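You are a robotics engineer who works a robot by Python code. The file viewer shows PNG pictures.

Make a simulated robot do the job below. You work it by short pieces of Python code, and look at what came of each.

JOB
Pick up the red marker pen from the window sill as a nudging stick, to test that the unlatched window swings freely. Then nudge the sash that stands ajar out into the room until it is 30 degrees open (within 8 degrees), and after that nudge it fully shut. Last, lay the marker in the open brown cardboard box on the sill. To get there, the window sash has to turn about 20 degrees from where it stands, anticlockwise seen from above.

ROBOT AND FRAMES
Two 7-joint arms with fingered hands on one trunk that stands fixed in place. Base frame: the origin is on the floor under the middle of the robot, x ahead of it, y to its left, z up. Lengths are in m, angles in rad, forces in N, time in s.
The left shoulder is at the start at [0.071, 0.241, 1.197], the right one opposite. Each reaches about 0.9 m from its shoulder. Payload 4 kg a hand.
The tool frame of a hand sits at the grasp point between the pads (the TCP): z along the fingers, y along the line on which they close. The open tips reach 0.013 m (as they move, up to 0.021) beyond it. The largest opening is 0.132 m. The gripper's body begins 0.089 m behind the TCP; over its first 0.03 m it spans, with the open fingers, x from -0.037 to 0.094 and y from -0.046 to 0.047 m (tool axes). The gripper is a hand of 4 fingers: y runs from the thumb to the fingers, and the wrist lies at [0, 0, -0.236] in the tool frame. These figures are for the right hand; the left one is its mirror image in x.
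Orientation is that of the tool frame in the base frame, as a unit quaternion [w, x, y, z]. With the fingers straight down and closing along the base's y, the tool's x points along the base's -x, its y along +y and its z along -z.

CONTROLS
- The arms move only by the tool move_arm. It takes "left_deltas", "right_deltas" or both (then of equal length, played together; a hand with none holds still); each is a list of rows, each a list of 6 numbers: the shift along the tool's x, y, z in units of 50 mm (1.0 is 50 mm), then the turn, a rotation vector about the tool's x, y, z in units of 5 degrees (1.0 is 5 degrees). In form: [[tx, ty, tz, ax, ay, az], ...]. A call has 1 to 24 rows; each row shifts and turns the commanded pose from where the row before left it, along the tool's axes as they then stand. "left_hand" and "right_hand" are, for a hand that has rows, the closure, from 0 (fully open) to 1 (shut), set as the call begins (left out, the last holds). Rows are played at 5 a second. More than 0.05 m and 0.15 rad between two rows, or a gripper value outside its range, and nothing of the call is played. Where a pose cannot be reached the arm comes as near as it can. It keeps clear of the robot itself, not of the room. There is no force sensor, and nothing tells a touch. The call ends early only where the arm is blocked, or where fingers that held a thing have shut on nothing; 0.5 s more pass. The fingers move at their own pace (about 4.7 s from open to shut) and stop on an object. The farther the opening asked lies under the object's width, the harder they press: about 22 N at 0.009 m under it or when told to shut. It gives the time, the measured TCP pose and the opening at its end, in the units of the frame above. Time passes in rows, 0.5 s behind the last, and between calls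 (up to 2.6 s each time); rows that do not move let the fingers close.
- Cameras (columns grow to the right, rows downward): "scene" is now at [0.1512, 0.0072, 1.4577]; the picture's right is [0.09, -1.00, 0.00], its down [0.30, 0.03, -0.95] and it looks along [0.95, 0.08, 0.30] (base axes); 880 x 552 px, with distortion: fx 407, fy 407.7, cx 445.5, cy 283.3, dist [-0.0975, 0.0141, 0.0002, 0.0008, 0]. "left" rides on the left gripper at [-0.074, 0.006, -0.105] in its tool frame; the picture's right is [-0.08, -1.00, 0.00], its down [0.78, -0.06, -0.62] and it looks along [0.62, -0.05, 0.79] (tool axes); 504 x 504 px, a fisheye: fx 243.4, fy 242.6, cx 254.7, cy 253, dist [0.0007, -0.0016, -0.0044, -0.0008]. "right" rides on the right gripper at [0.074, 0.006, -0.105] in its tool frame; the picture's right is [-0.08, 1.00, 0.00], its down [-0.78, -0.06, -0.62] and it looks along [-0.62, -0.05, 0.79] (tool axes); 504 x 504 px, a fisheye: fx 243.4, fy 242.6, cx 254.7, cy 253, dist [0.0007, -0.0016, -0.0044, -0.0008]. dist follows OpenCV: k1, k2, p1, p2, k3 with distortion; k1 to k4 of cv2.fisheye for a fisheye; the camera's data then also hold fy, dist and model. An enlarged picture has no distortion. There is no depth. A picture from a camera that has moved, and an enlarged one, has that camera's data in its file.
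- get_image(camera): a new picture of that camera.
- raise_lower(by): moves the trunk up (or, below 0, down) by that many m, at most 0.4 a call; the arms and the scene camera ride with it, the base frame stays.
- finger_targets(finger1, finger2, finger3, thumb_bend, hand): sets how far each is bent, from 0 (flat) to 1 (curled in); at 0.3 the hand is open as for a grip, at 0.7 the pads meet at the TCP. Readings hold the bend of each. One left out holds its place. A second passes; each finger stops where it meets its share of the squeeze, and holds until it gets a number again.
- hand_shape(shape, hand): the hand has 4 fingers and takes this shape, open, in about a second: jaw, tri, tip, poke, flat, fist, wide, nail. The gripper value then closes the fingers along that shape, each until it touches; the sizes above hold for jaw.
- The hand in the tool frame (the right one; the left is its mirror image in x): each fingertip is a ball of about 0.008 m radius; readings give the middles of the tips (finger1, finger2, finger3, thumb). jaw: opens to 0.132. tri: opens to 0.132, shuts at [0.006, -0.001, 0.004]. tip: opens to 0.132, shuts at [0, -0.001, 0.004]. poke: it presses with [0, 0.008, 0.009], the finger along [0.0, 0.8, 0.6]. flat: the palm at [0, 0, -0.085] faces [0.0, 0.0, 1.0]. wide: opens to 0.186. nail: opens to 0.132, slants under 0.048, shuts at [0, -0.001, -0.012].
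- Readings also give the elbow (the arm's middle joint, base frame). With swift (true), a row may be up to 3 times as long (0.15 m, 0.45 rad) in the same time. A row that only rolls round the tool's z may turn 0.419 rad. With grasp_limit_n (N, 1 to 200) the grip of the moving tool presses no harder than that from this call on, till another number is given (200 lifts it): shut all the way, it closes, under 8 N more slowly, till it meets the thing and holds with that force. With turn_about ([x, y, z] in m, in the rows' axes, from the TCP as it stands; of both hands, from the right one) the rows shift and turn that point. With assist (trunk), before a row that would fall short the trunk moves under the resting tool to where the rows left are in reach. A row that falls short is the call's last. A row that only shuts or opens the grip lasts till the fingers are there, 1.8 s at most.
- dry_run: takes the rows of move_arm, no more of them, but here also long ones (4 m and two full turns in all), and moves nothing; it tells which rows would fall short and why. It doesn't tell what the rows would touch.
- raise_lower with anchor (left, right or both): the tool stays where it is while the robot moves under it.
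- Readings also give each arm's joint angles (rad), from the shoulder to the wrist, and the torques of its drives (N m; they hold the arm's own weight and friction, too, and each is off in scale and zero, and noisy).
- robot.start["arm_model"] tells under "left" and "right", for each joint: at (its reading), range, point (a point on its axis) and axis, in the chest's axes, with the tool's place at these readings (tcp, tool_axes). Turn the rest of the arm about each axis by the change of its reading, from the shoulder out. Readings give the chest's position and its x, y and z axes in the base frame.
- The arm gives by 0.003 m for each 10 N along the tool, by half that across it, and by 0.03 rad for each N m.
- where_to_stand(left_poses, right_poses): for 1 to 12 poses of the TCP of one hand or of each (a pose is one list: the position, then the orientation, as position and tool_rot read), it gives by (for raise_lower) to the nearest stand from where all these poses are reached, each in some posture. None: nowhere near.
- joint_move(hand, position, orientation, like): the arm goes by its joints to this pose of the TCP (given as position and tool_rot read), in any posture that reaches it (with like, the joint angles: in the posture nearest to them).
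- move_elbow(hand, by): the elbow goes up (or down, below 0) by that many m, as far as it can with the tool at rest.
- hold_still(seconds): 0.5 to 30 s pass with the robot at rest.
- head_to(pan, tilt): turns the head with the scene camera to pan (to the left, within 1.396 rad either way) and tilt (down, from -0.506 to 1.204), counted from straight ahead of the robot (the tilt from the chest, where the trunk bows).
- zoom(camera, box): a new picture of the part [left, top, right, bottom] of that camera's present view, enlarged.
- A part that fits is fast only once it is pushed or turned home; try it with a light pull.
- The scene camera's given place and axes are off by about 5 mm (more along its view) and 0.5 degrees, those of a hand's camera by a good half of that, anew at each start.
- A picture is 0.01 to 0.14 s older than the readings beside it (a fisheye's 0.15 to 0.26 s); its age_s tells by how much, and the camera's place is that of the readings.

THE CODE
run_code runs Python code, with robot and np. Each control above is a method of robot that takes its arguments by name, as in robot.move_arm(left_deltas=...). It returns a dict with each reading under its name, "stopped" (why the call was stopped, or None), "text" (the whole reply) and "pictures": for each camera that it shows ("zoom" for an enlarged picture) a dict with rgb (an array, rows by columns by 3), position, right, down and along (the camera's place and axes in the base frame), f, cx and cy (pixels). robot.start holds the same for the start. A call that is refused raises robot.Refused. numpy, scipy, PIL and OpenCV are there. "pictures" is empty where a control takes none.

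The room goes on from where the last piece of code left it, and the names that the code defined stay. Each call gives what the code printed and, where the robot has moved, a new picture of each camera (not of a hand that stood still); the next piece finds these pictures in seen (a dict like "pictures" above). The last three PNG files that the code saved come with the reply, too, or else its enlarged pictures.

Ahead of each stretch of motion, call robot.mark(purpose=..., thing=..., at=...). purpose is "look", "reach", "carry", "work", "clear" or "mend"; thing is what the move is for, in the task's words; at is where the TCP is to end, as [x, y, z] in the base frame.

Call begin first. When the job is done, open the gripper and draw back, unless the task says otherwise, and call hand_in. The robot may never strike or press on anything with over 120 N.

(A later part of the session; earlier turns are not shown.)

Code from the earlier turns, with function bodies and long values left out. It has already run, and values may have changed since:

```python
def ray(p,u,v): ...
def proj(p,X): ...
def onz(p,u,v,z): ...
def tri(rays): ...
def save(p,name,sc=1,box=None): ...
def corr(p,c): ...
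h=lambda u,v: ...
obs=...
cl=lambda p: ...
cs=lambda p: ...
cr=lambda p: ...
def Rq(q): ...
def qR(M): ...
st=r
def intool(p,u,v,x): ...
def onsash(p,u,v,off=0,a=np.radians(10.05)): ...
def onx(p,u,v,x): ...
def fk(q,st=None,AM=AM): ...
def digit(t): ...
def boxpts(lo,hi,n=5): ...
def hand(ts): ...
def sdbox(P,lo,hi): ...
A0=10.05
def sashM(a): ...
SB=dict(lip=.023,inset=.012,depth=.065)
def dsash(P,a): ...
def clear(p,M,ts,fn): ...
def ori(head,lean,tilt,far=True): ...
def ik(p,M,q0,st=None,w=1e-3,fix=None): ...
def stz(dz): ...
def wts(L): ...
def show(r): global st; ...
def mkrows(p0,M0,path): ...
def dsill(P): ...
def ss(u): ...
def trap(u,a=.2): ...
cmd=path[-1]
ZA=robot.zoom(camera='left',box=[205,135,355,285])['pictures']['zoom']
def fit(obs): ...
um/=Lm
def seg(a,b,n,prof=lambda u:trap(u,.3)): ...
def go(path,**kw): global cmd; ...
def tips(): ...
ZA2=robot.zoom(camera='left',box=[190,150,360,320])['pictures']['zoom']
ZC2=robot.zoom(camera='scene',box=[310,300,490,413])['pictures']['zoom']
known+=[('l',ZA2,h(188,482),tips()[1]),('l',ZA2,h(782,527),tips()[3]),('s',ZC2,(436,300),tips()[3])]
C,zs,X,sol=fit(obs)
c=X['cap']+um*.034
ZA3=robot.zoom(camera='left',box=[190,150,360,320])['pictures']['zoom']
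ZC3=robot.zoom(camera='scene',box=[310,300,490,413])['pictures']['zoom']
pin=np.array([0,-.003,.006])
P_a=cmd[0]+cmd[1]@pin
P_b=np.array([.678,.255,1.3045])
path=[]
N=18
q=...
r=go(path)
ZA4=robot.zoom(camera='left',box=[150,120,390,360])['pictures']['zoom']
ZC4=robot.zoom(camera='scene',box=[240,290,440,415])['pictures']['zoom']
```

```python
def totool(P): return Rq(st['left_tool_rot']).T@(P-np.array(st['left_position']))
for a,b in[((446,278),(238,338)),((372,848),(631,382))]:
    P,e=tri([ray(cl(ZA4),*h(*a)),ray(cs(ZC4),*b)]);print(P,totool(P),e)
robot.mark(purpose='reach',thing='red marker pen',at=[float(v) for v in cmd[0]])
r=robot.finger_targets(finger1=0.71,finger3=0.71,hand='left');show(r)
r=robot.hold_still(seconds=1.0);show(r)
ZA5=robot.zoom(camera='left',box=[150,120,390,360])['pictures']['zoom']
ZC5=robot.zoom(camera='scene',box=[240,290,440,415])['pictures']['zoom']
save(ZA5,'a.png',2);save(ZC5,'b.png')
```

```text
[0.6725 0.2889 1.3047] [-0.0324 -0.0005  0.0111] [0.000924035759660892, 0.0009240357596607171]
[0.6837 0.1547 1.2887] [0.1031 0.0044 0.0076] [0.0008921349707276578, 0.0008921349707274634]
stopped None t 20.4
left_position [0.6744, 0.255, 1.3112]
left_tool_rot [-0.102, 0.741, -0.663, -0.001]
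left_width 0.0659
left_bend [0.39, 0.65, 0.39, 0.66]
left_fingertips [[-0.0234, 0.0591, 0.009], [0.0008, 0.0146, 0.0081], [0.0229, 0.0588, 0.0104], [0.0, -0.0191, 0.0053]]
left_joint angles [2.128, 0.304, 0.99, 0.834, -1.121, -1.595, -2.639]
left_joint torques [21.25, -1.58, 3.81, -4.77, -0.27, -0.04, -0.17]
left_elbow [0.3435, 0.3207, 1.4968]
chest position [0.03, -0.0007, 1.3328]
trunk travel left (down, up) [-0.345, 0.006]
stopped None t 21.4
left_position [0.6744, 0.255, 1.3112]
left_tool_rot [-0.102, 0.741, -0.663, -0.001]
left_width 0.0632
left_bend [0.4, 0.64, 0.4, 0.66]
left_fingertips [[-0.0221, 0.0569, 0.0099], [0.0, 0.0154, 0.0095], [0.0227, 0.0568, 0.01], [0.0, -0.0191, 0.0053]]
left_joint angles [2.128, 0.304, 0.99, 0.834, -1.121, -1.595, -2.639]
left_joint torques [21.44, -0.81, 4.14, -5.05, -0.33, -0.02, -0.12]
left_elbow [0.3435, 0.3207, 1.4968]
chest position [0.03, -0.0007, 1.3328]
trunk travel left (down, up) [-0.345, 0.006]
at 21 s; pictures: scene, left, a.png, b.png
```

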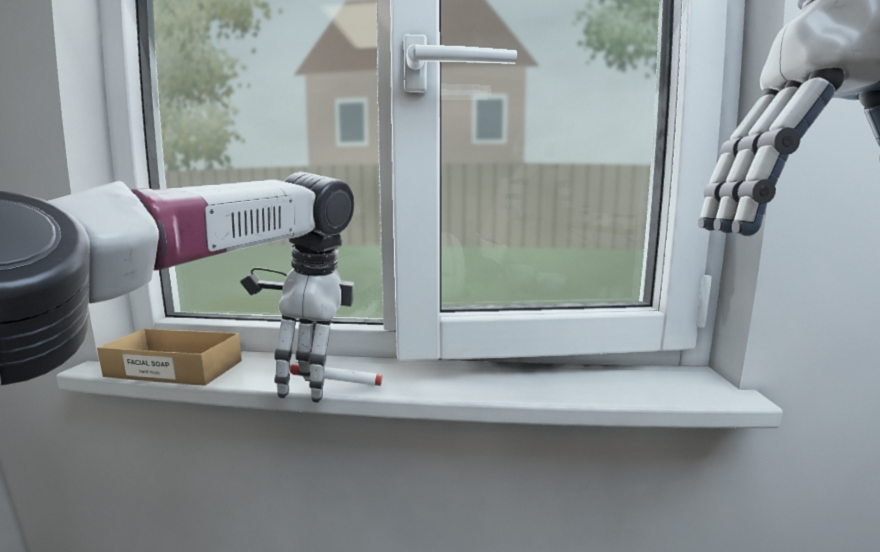

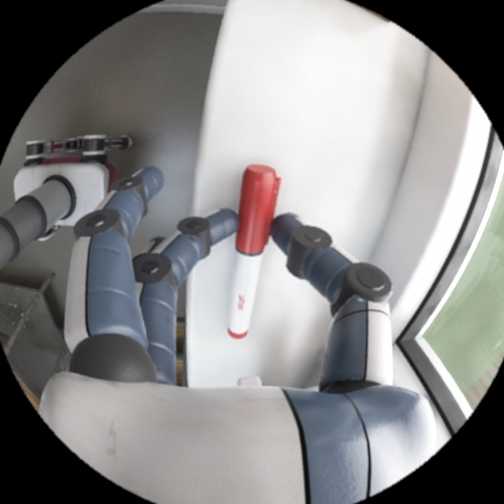

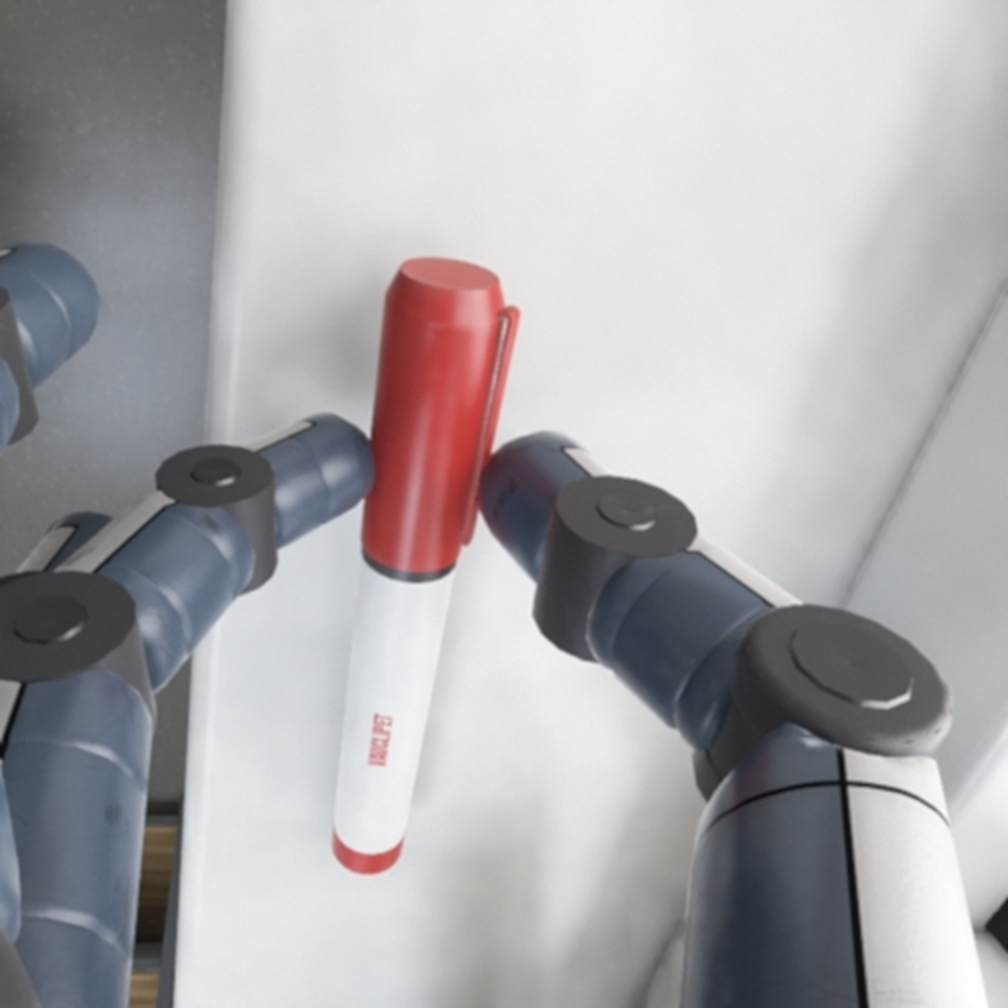

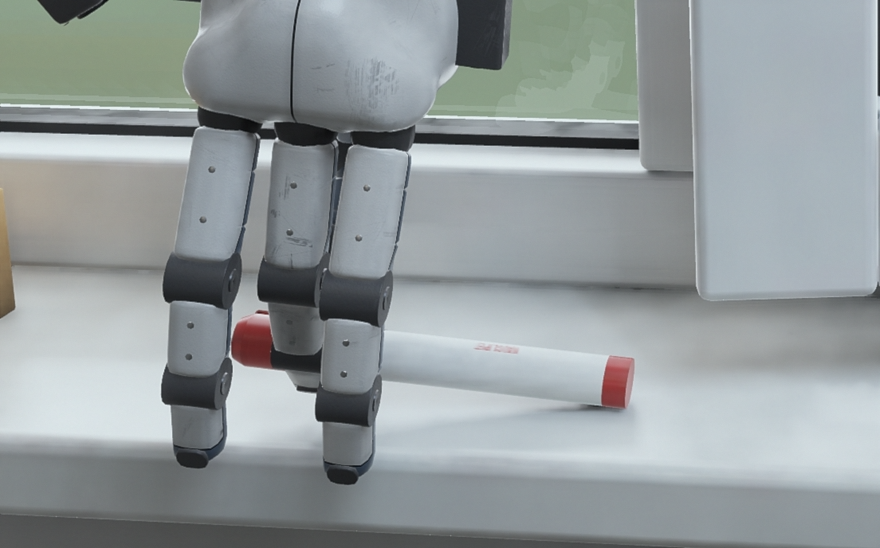

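```python
print(r['text'])
print(robot.dry_run(left_deltas=[[0,0,0,0,0,0]])['text']);print(tips())
ZA6=robot.zoom(camera='left',box=[60,120,420,480])['pictures']['zoom']
ZC6=robot.zoom(camera='scene',box=[240,320,390,414])['pictures']['zoom']
save(ZA6,'a.png',2);save(ZC6,'b.png')
```

```text
clock: 21.4
left_position: [0.6744, 0.255, 1.3112]
left_tool_rot: [-0.102, 0.741, -0.663, -0.001]
left_width: 0.0632
left_shape: fingers
left_bend: [0.4, 0.64, 0.4, 0.66]
left_fingertips: [[-0.0221, 0.0569, 0.0099], [0.0, 0.0154, 0.0095], [0.0227, 0.0568, 0.01], [0.0, -0.0191, 0.0053]]
left_joint angles: [2.128, 0.304, 0.99, 0.834, -1.121, -1.595, -2.639]
left_joint torques: [21.44, -0.81, 4.14, -5.05, -0.33, -0.02, -0.12]
left_elbow: [0.3435, 0.3207, 1.4968]
right_position: [0.4436, -0.2423, 1.5367]
right_tool_rot: [0.001, -0.001, 1.0, 0.001]
right_width: 0.132
right_shape: jaw
right_bend: [0.3, 0.3, 0.3, 0.3]
right_fingertips: [[0.023, 0.0744, 0.0053], [-0.0004, 0.074, 0.0046], [-0.0233, 0.0746, 0.0052], [-0.0002, -0.0751, 0.0042]]
right_joint angles: [2.887, 0.269, 0.48, 1.126, -0.372, -1.883, -1.265]
right_joint torques: [10.16, -2.2, 2.14, -5.56, 0.06, 0.03, 0.0]
right_elbow: [0.1608, -0.3216, 1.6505]
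trunk travel left (down, up): [-0.345, 0.006]
chest position: [0.03, -0.0007, 1.3328]
chest axes: [[1.0, 0.0, -0.0006], [0.0, 1.0, 0.0], [0.0006, 0.0, 1.0]]
head pan, tilt: [0.089, 0.199]
every row is in reach
left fingertips at the last pose, as now bent (base frame): [[0.617, 0.274, 1.296], [0.66, 0.255, 1.3], [0.623, 0.228, 1.289], [0.693, 0.258, 1.309]]
[[0.6171 0.2726 1.296 ]
 [0.6605 0.2549 1.2996]
 [0.6226 0.2286 1.2898]
 [0.6939 0.2577 1.3089]]
at 21 s; pictures: scene, a.png, b.png
```

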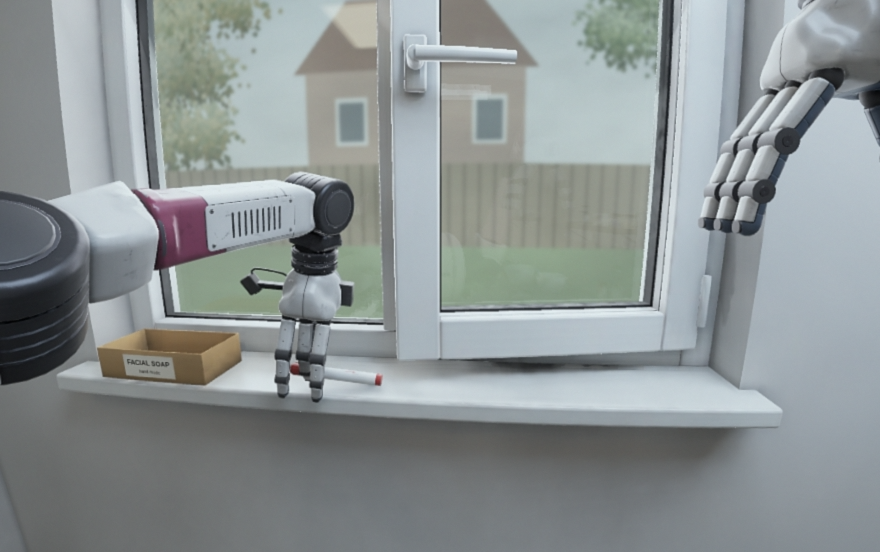

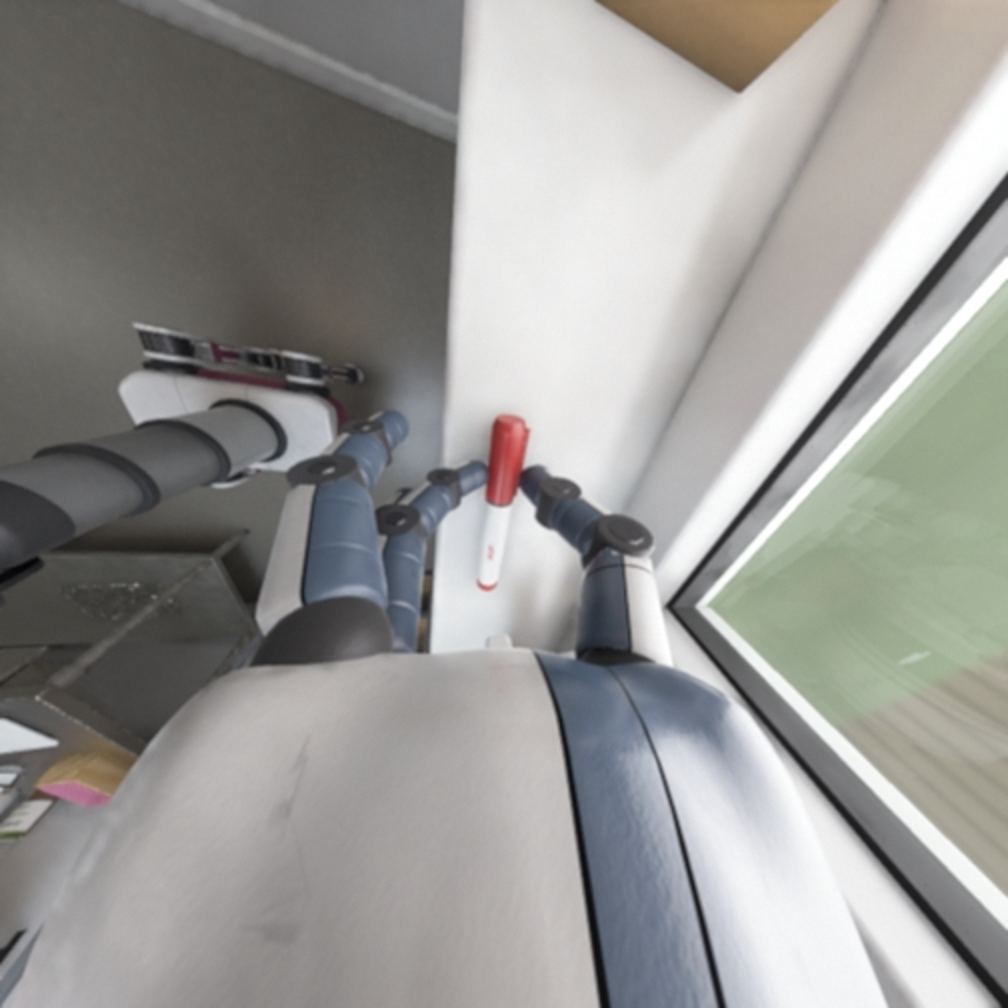

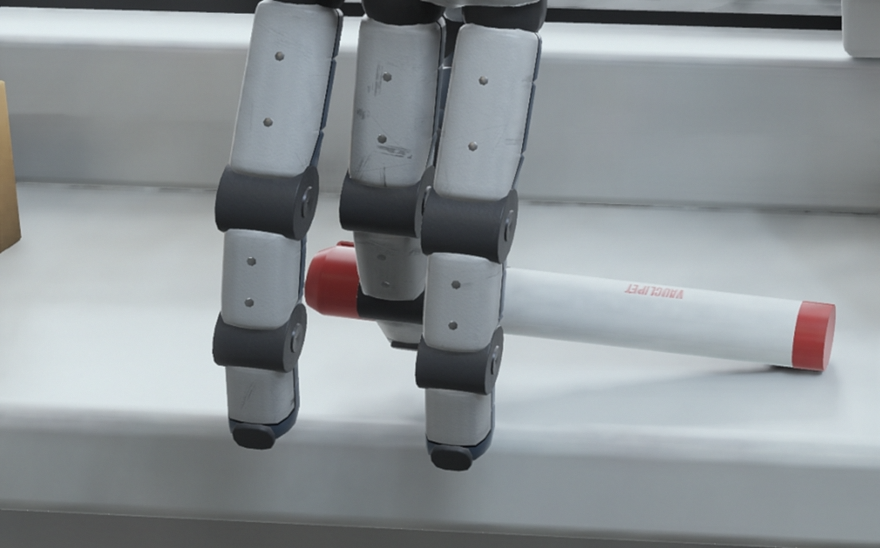

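```python
def sf(r):
    global st
    st=r;print(r['clock'],r['stopped'],r['left_bend'],r['left_fingertips'],r['left_width'])
r=robot.finger_targets(finger1=0.69,finger2=0.69,finger3=0.69,hand='left');sf(r)
print([l for l in r['text'].split('\n') if not l.startswith(('left_','right_'))])
```

```text
22.5 None [0.49, 0.63, 0.49, 0.67] [[-0.023, 0.0413, 0.0113], [0.0003, 0.0185, 0.009], [0.0231, 0.0412, 0.0112], [0.0005, -0.0152, 0.0042]] 0.0461
['clock: 22.5', 'trunk travel left (down, up): [-0.345, 0.006]', 'chest position: [0.03, -0.0007, 1.3328]', 'chest axes: [[1.0, 0.0, -0.0006], [0.0, 1.0, 0.0], [0.0006, 0.0, 1.0]]', 'head pan, tilt: [0.089, 0.199]']
at 23 s; pictures: scene, left
```

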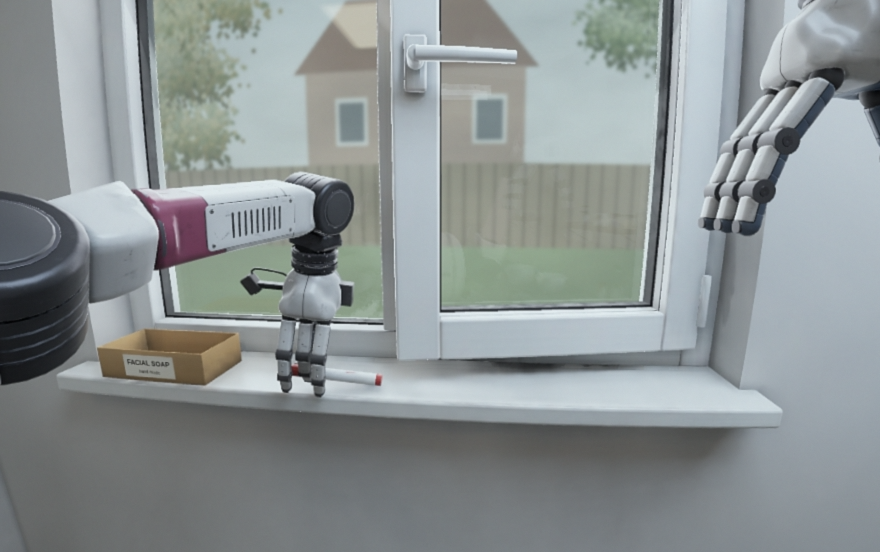

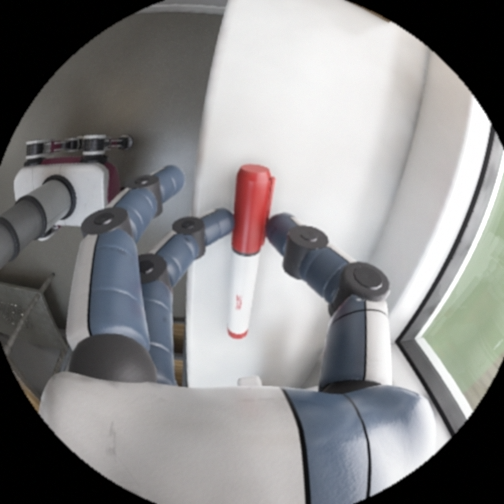

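```python
r=robot.finger_targets(finger1=0.69,finger3=0.69,hand='left');sf(r)
print(tips())
if r['left_fingertips'][1][1]-r['left_fingertips'][3][1]>.031:
    r=robot.finger_targets(finger1=0.70,finger3=0.70,hand='left');sf(r)
ZA5=robot.zoom(camera='left',box=[150,120,390,360])['pictures']['zoom']
ZC5=robot.zoom(camera='scene',box=[240,290,440,415])['pictures']['zoom']
save(ZA5,'a.png',2);save(ZC5,'b.png')
```

```text
23.4 None [0.58, 0.63, 0.58, 0.67] [[-0.0231, 0.0266, 0.0079], [0.0003, 0.0185, 0.009], [0.0224, 0.0267, 0.0091], [0.0005, -0.0152, 0.0042]] 0.0329
[[0.6465 0.2763 1.3026]
 [0.6574 0.2542 1.2996]
 [0.652  0.2317 1.2952]
 [0.69   0.2567 1.3093]]
24.3 None [0.65, 0.63, 0.64, 0.67] [[-0.0229, 0.0154, 0.0075], [-0.0004, 0.0169, 0.0089], [0.023, 0.0158, 0.0068], [-0.0002, -0.0155, 0.0056]] 0.0246
at 24 s; pictures: scene, left, a.png, b.png
```

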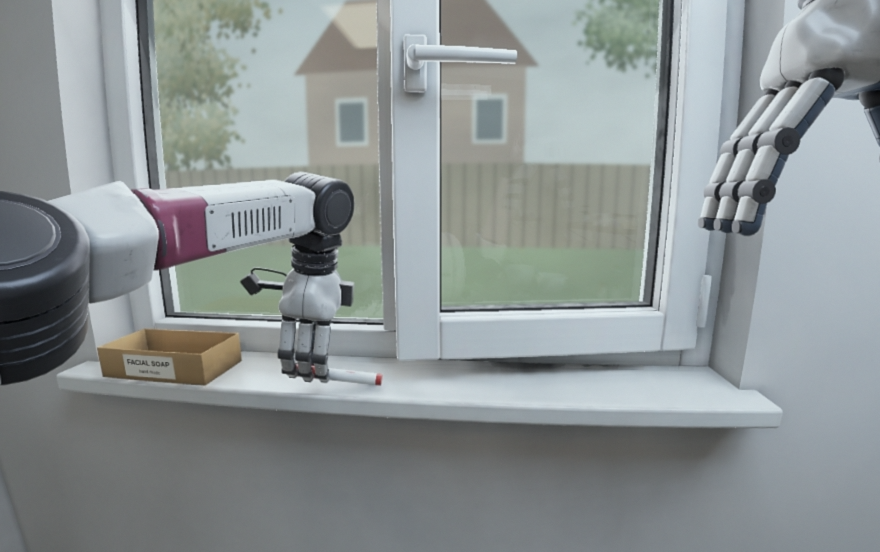

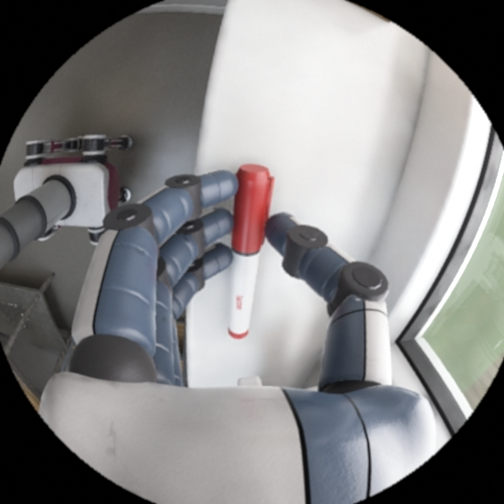

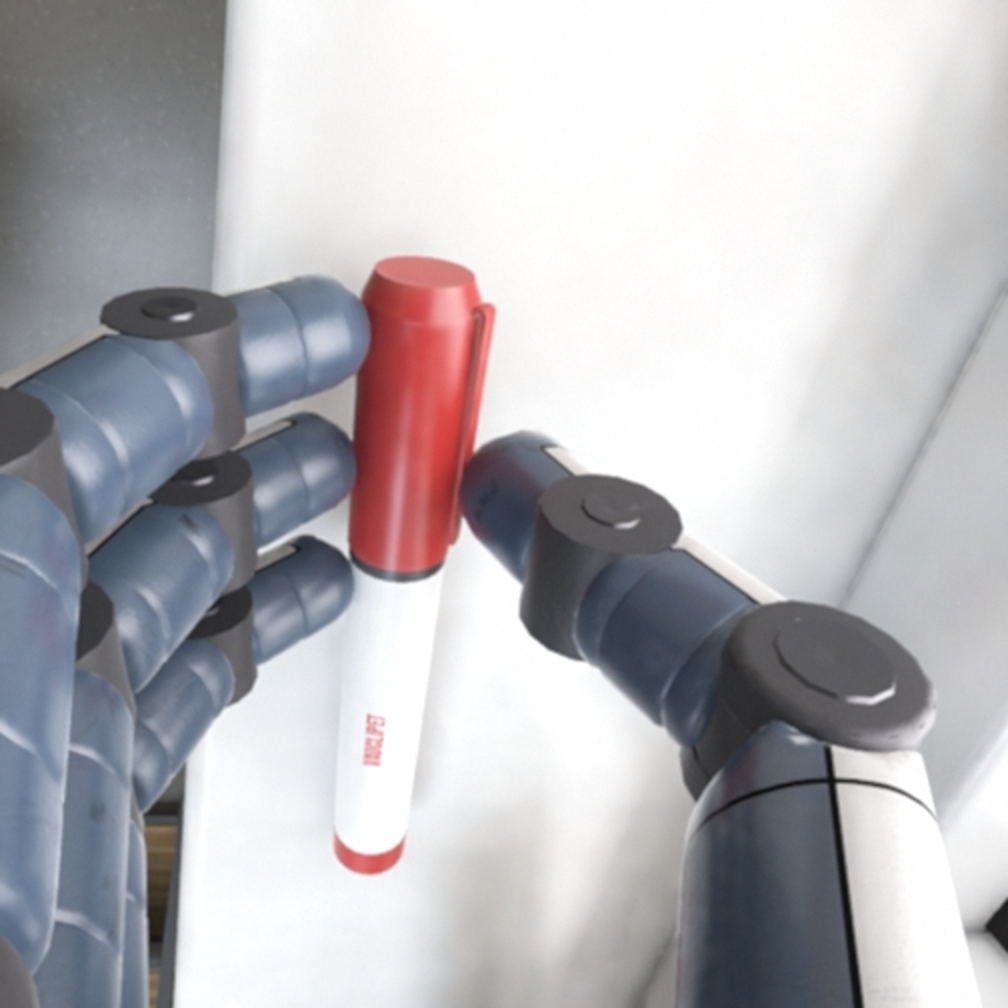

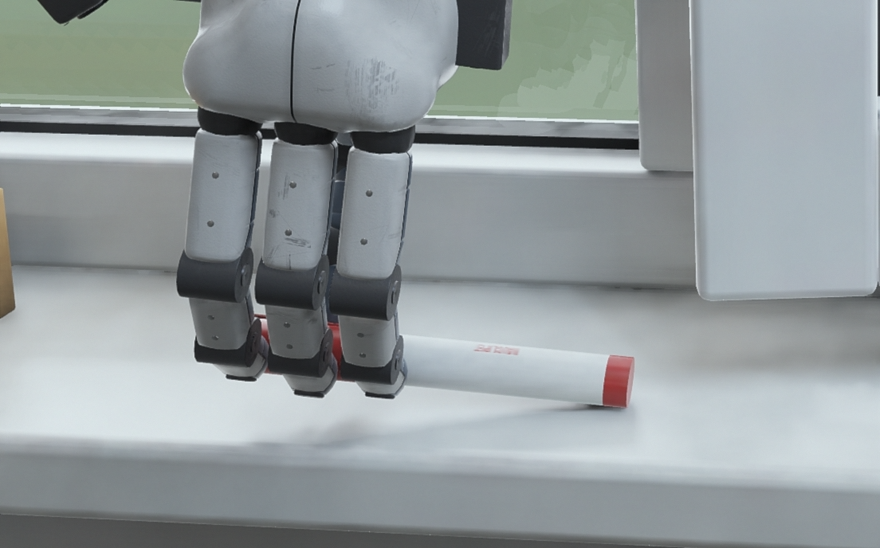

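```python
for a,b in[((424,272),None),((369,846),(630,382))]:
    if b: P,e=tri([ray(cl(ZA5),*h(*a)),ray(cs(ZC5),*b)]);print(P,totool(P),e);TT=totool(P)
print('tail on sill',totool(onz(cl(ZA5),*h(369,846),zs+.0085)))
o,d=ray(cl(ZA5),*h(424,272));o=totool(o);d=Rq(st['left_tool_rot']).T@d
for x in(-.033,-.032,-.031):print('cap',o+d*(x-o[0])/d[0],'dia',np.linalg.norm(d*(x+.006-o[0])/d[0]))
TT=np.array([.1028,.0045,.008])
H=np.array([.765,-.334,0]);sb=sashM(A0).T@(X['sbl']-H);print(sb,X['sbr'],X['hinge'],np.degrees(np.arctan2(X['sbr'][0]-X['sbl'][0],X['sbl'][1]-X['sbr'][1])))
for dz in(.012,.013,.014,.015,.016):
    print(dz,[sashM(A0).T@(onz(cl(z),*h(*uv),X['sbl'][2]+dz)-H)-sb for z,uv in((ZA,(600,812)),(ZA2,(600,881)),(ZA3,(600,907)))])
def tailpose(a,xs,ys,z,M): return (H+sashM(a)@[sb[0]+xs,sb[1]+ys,z]-M@TT,M)
q=np.array(st['left_joint angles'])
for a,tl in[(10,14),(15,9),(20,5),(25,3),(30,3)]:
    p,M=tailpose(a,.033,-.009,1.35,ori(a+6,0,tl));q,e=ik(p,M,q,st)
    print(a,p,q,round(e,4),clear(p,M,[.9]*4,lambda P:dsash(P,a)))
```

```text
[0.6829 0.1548 1.2888] [0.1026 0.0049 0.0077] [0.0011497999832146908, 0.0011497999832146702]
tail on sill [0.1003 0.0055 0.0075]
cap [-0.033   0.0031  0.0141] dia 0.1433600043862716
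cap [-0.032   0.003   0.0171] dia 0.1465280594267286
cap [-0.031   0.0029  0.0201] dia 0.14969611446718561
[0.0005 0.4703 1.3193] [ 0.7652 -0.3304  1.3192] [ 0.7627 -0.3334  1.3586] 10.086155801575925
0.012 [array([ 0.026 , -0.0209,  0.012 ]), array([ 0.0238, -0.0433,  0.012 ]), array([ 0.025 , -0.0409,  0.012 ])]
0.013 [array([ 0.0255, -0.0166,  0.013 ]), array([ 0.023 , -0.0291,  0.013 ]), array([ 0.024 , -0.0212,  0.013 ])]
0.014 [array([ 0.0249, -0.0124,  0.014 ]), array([ 0.0223, -0.015 ,  0.014 ]), array([ 0.023 , -0.0015,  0.014 ])]
0.015 [array([ 0.0244, -0.0081,  0.015 ]), array([ 0.0216, -0.0009,  0.015 ]), array([0.022 , 0.0182, 0.015 ])]
0.016 [array([ 0.0239, -0.0039,  0.016 ]), array([0.0209, 0.0133, 0.016 ]), array([0.021 , 0.0379, 0.016 ])]
10 [0.6919 0.2256 1.3589] [ 2.1525  0.243   1.0312  0.701  -1.0769 -1.5791 -2.509 ] 0.0 {'f1': 0.1035, 'f2': 0.0805, 'f3': 0.0576, 'th': 0.0829, 'body': 0.0504, 'cam': 0.0284, 'wrist': 0.0455}
15 [0.6442 0.2174 1.3586] [ 2.2305  0.3257  1.025   0.9258 -1.0233 -1.621  -2.3089] 0.0 {'f1': 0.1028, 'f2': 0.0799, 'f3': 0.0571, 'th': 0.0852, 'body': 0.0504, 'cam': 0.0284, 'wrist': 0.0454}
20 [0.5971 0.205  1.3584] [ 2.3015  0.3928  1.0221  1.1234 -0.9602 -1.6387 -2.114 ] 0.0 {'f1': 0.1024, 'f2': 0.0794, 'f3': 0.0565, 'th': 0.0875, 'body': 0.0505, 'cam': 0.0284, 'wrist': 0.0465}
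25 [0.551  0.1885 1.3582] [ 2.3778  0.4471  1.0189  1.3209 -0.9048 -1.6202 -1.9109] 0.0 {'f1': 0.1024, 'f2': 0.0794, 'f3': 0.0564, 'th': 0.0877, 'body': 0.0504, 'cam': 0.0287, 'wrist': 0.0474}
30 [0.5063 0.1678 1.3582] [ 2.4595  0.4765  1.017   1.5068 -0.8614 -1.5789 -1.7029] 0.0 {'f1': 0.1024, 'f2': 0.0794, 'f3': 0.0564, 'th': 0.0877, 'body': 0.0504, 'cam': 0.0287, 'wrist': 0.0474}
at 24 s; pictures: none, as the robot has not moved
```

```python
SB['lip']=.02
def taildist(p,M,a):
    P=np.array([p+M@(TT+[-s_,.0085*np.cos(t),.0085*np.sin(t)]) for s_ in np.linspace(0,.06,31) for t in np.linspace(0,6.283,16)]);return round(float(dsash(P,a).min()),4)
pre=tailpose(A0,.035,.010,1.352,ori(14,0,15))
path=seg(cmd,pre,10)
path=[(p+[0,0,.006*np.sin(np.pi*(i+1)/10)],M) for i,(p,M) in enumerate(path)]
print([taildist(p,M,A0) for p,M in path])
robot.mark(purpose='carry',thing='red marker pen',at=[float(v) for v in pre[0]])
r=go(path,grasp_limit_n=16)
ZA7=robot.zoom(camera='left',box=[190,290,300,400])['pictures']['zoom']
ZC7=robot.zoom(camera='scene',box=[290,270,470,383])['pictures']['zoom']
ZA8=robot.zoom(camera='left',box=[150,120,390,360])['pictures']['zoom']
save(ZA7,'a.png',2);save(ZC7,'b.png');save(ZA8,'c.png',2)
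```

```text
[0.0302, 0.0256, 0.0204, 0.0178, 0.016, 0.0141, 0.0123, 0.0113, 0.0114, 0.0115]
stopped None t 26.5
left_position [0.6931, 0.2464, 1.3631]
left_tool_rot [-0.101, 0.782, -0.61, 0.08]
left_width 0.0202
left_bend [0.66, 0.64, 0.66, 0.68]
left_fingertips [[-0.0225, 0.0128, 0.0074], [0.0, 0.0169, 0.0072], [0.0223, 0.0142, 0.0058], [-0.0005, -0.0145, 0.0043]]
left_joint angles [2.169, 0.286, 1.014, 0.73, -1.073, -1.557, -2.564]
left_joint torques [21.73, -0.89, 3.95, -4.54, -0.26, 0.29, -0.12]
left_elbow [0.3378, 0.3117, 1.5102]
chest position [0.0299, -0.0005, 1.3328]
trunk travel left (down, up) [-0.345, 0.006]
err [-0.0004  0.001   0.0022] [-0.0027  0.0029  0.0013]
at 27 s; pictures: scene, left, a.png, b.png, c.png
```

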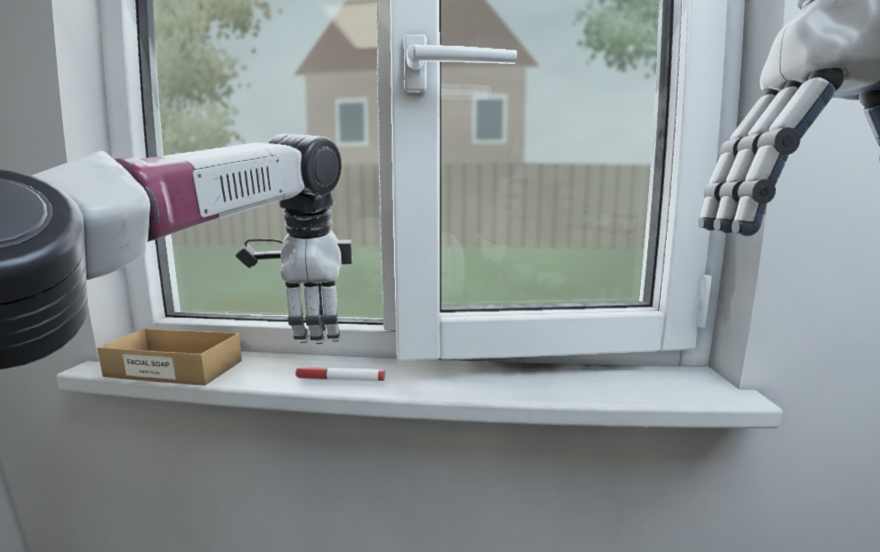

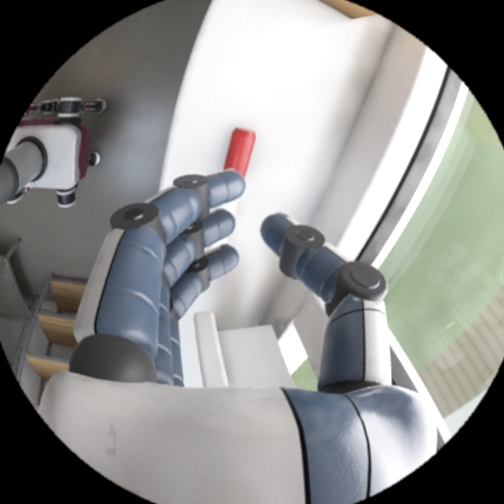

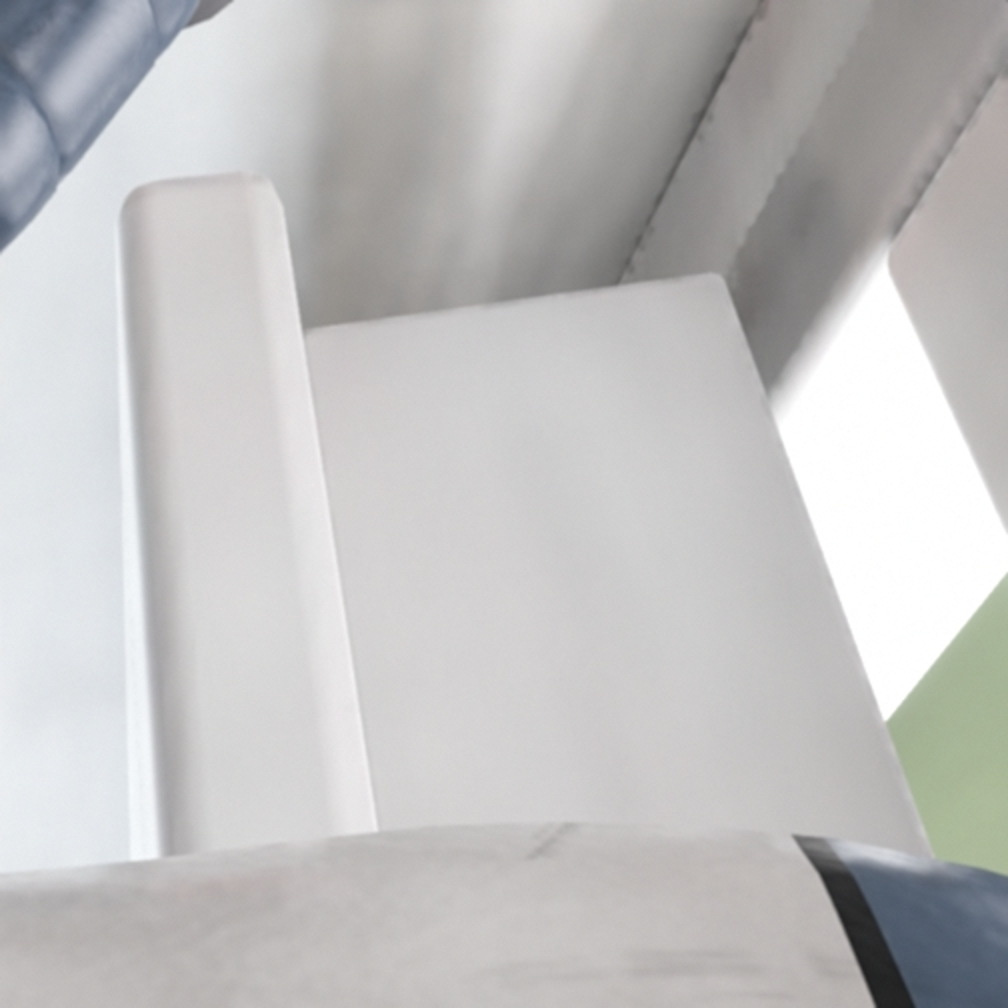

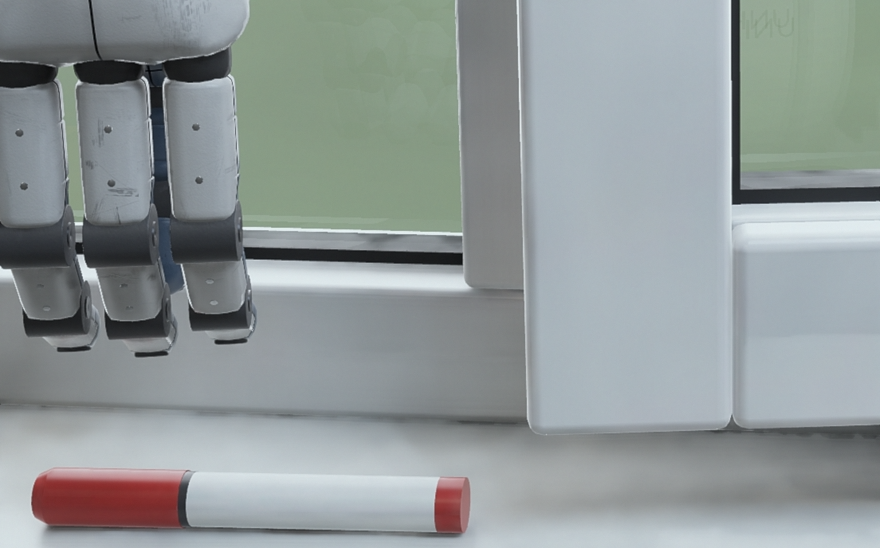

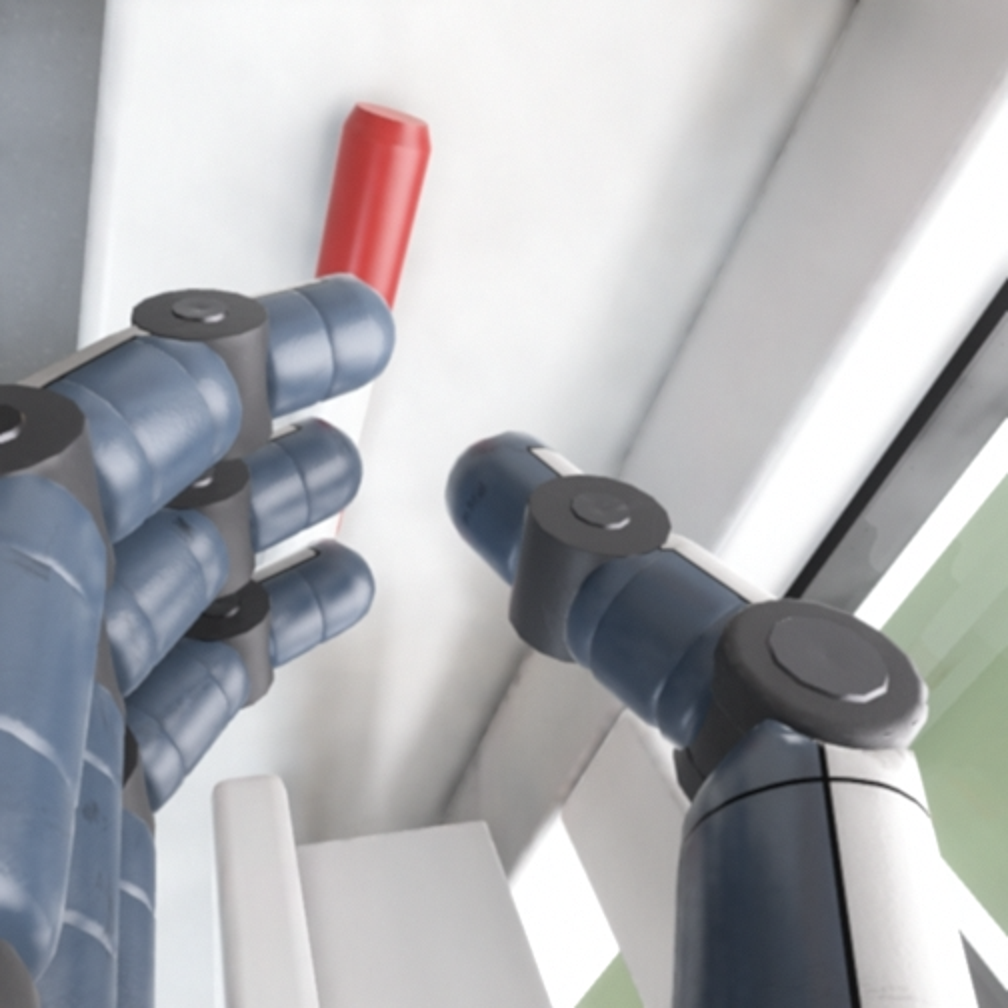

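```python
ZC8=robot.zoom(camera='scene',box=[280,335,400,410])['pictures']['zoom']
ZA9=robot.zoom(camera='left',box=[190,100,290,200])['pictures']['zoom']
save(ZC8,'a.png');save(ZA9,'b.png',2)
print(tri([ray(cl(ZA8),*h(392,114)),ray(cs(ZC7),44,497)]))
print(onz(cs(ZC7),44,497,zs+.009),onz(cs(ZC7),466,505,zs+.0085),onz(cl(ZA8),*h(392,114),zs+.009))
print('sash corner',proj(cl(ZA7),X['sbl'])*2+.5,proj(cs(ZC7),X['sbl']))
for dz in(.012,.013,.014,.015):
    print(dz,[sashM(A0).T@(onz(cl(ZA7),*h(*uv),X['sbl'][2]+dz)-H)-sb for uv in((320,327),(724,271))])
print([sashM(A0).T@(onz(cl(ZA7),*h(*uv),X['sbl'][2])-H)-sb for uv in((122,188),(281,168))])
```

```text
(array([0.6936, 0.2884, 1.2895]), [0.0002221118216152734, 0.00022211182161508303])
[0.6927 0.2882 1.2898] [0.7001 0.1543 1.2893] [0.6936 0.2883 1.2898]
sash corner [[109.4218 169.0813]] [[532.0314 438.2488]]
0.012 [array([ 0.0249, -0.0208,  0.012 ]), array([ 0.0796, -0.0207,  0.012 ])]
0.013 [array([ 0.0247, -0.0192,  0.013 ]), array([ 0.079 , -0.0192,  0.013 ])]
0.014 [array([ 0.0245, -0.0177,  0.014 ]), array([ 0.0783, -0.0176,  0.014 ])]
0.015 [array([ 0.0242, -0.0161,  0.015 ]), array([ 0.0777, -0.0161,  0.015 ])]
[array([ 0.0014, -0.0039,  0.    ]), array([ 0.0207, -0.0035,  0.    ])]
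at 27 s; pictures: a.png, b.png
```

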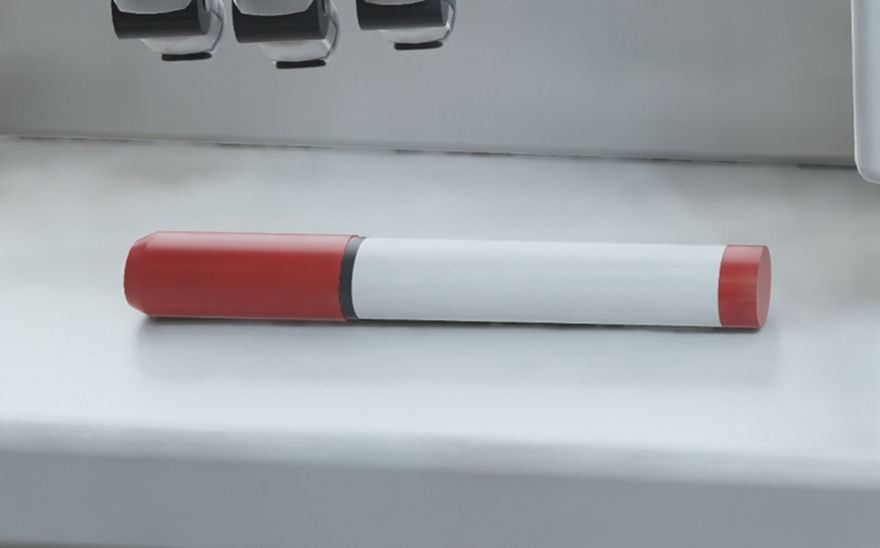

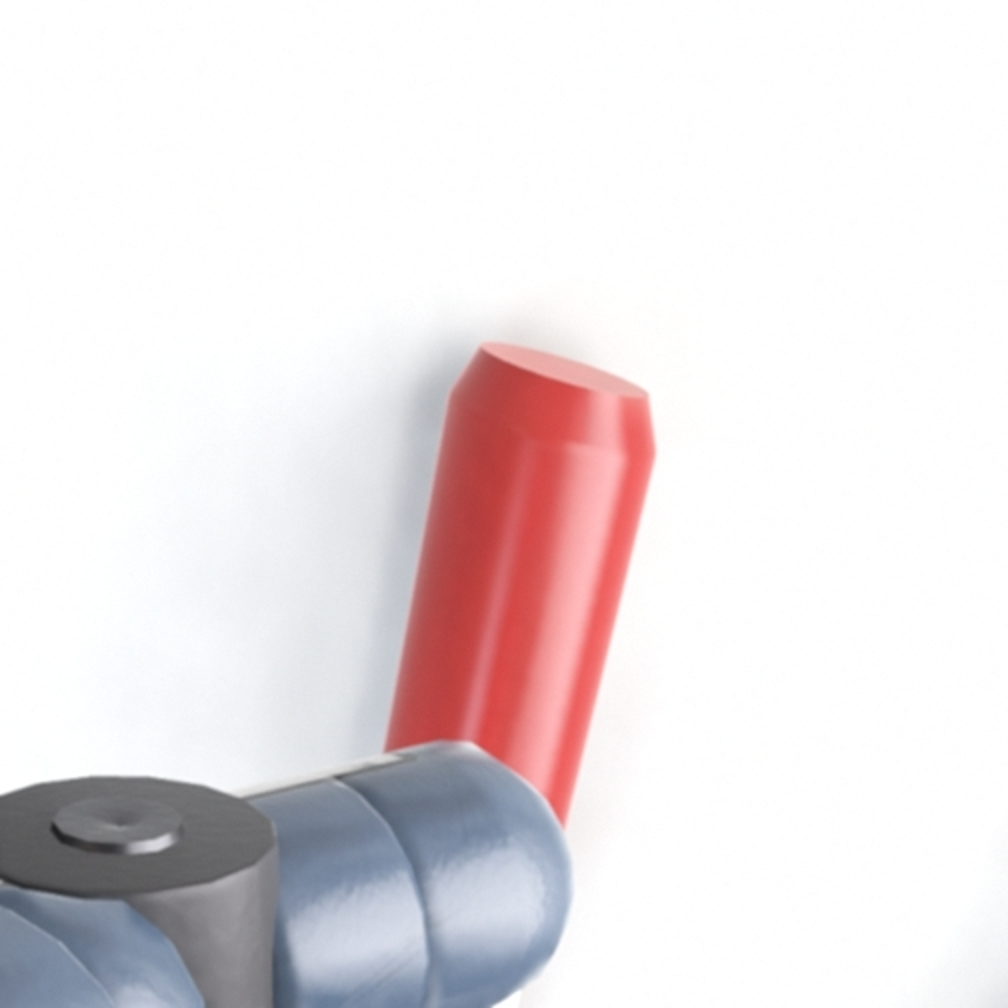

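```python
capP=np.array([.6936,.2884,1.2897]);tailP=np.array([.701,.154,1.2897]);um=(tailP-capP)/np.linalg.norm(tailP-capP);c=capP+um*.053;print(c)
from scipy.interpolate import PchipInterpolator as PC
def keypath(K,n,a=.25):
    K=np.array(K,float);f=PC(K[:,0],K[:,1:]);out=[]
    for i in range(1,n+1):
        v=f(trap(i/n,a));out.append((v[:3],ori(*v[3:])))
    return out
K=[[0,*cmd[0],14,0,15],[.5,.695,.2345,1.320,4,0,9],[.75,.693,.2342,1.302,3.5,0,7],[1,.679,.2335,1.2985,3.5,0,2.5]]
path=keypath(K,16);q=np.array(st['left_joint angles'])
for p,M in path:
    q,e=ik(p,M,q,st);print(p+M@[0,.024,.008],p+M@[0,-.025,.004],q,round(e,4))
print(robot.dry_run(left_deltas=mkrows(*cmd,path))['text'])
robot.mark(purpose='mend',thing='red marker pen',at=[float(v) for v in path[-1][0]])
r=go(path,left_hand=0.755,grasp_limit_n=200);print(tips())
ZA5=robot.zoom(camera='left',box=[150,120,390,360])['pictures']['zoom']
ZC5=robot.zoom(camera='scene',box=[260,320,420,420])['pictures']['zoom']
save(ZA5,'a.png',2);save(ZC5,'b.png')
```

```text
[0.6965 0.2355 1.2897]
[0.6731 0.2401 1.3461] [0.7181 0.251  1.3625] [ 2.1657  0.2848  1.0144  0.7294 -1.074  -1.5529 -2.5687] 0.0
[0.6731 0.2393 1.3435] [0.7185 0.2495 1.3596] [ 2.1583  0.2826  1.0181  0.7214 -1.0706 -1.5561 -2.5886] 0.0
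[0.6732 0.2381 1.3393] [0.719  0.2471 1.3548] [ 2.1463  0.2787  1.0238  0.7082 -1.0653 -1.5617 -2.6204] 0.0
[0.6732 0.2366 1.3335] [0.7195 0.2441 1.3482] [ 2.1301  0.2728  1.0307  0.6902 -1.0588 -1.5697 -2.6615] 0.0
[0.6731 0.2351 1.327 ] [0.7199 0.241  1.3408] [ 2.1127  0.2657  1.0371  0.6706 -1.0525 -1.5787 -2.7027] 0.0
[0.673  0.234  1.3206] [0.7201 0.2387 1.3337] [ 2.0965  0.2587  1.0416  0.6525 -1.0473 -1.5873 -2.7366] 0.0
[0.6728 0.2332 1.3144] [0.7202 0.237  1.3267] [ 2.0814  0.2522  1.0444  0.6361 -1.0431 -1.5951 -2.7622] 0.0
[0.6726 0.2329 1.3083] [0.7203 0.2363 1.32  ] [ 2.0674  0.2463  1.0454  0.6214 -1.0398 -1.6019 -2.7784] 0.0
[0.6722 0.2329 1.3016] [0.72   0.236  1.3126] [ 2.0565  0.2463  1.045   0.6207 -1.038  -1.6021 -2.7833] 0.0
[0.6714 0.2329 1.295 ] [0.7193 0.2359 1.3055] [ 2.0481  0.2496  1.0442  0.6282 -1.0367 -1.5996 -2.7832] 0.0
[0.6702 0.2328 1.2911] [0.7183 0.2357 1.3011] [ 2.0392  0.2454  1.0442  0.6178 -1.0335 -1.6083 -2.7892] 0.0
[0.6673 0.2326 1.2898] [0.7156 0.2356 1.2988] [ 2.031   0.2363  1.0449  0.5955 -1.0274 -1.6303 -2.7992] 0.0
[0.6628 0.2324 1.2892] [0.7112 0.2354 1.2971] [ 2.0262  0.2309  1.0457  0.582  -1.0206 -1.6544 -2.8049] 0.0
[0.6588 0.2322 1.2892] [0.7074 0.2352 1.2961] [ 2.0233  0.2272  1.0463  0.5727 -1.015  -1.6744 -2.8086] 0.0
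[0.6563 0.2321 1.2894] [0.7049 0.2351 1.2957] [ 2.0215  0.2246  1.0467  0.5662 -1.0115 -1.6876 -2.8112] 0.0
[0.6554 0.2321 1.2895] [0.7041 0.235  1.2956] [ 2.0209  0.2237  1.0469  0.5637 -1.0103 -1.6922 -2.8121] 0.0
every row is in reach
left fingertips at the last pose, as now bent (base frame): [[0.664, 0.257, 1.292], [0.662, 0.234, 1.292], [0.666, 0.211, 1.293], [0.692, 0.236, 1.297]]
stopped None t 30.2
left_position [0.6785, 0.2342, 1.3]
left_tool_rot [-0.015, 0.728, -0.685, 0.015]
left_width 0.03
left_bend [0.6, 0.6, 0.6, 0.61]
left_fingertips [[-0.023, 0.024, 0.0063], [-0.0004, 0.0242, 0.0053], [0.0234, 0.0238, 0.005], [-0.0002, -0.0267, 0.0039]]
left_joint angles [2.032, 0.23, 1.025, 0.581, -0.99, -1.682, -2.812]
left_joint torques [22.87, -0.11, 2.58, -5.06, -0.09, -0.03, -0.15]
left_elbow [0.36, 0.2929, 1.4723]
chest position [0.0298, -0.0005, 1.3328]
trunk travel left (down, up) [-0.345, 0.006]
err [-0.0005  0.0007  0.0015] [-0.0014  0.0011 -0.0003]
[[0.6534 0.2557 1.2927]
 [0.6546 0.2331 1.2937]
 [0.6564 0.2094 1.294 ]
 [0.7053 0.236  1.2972]]
at 30 s; pictures: scene, left, a.png, b.png
```

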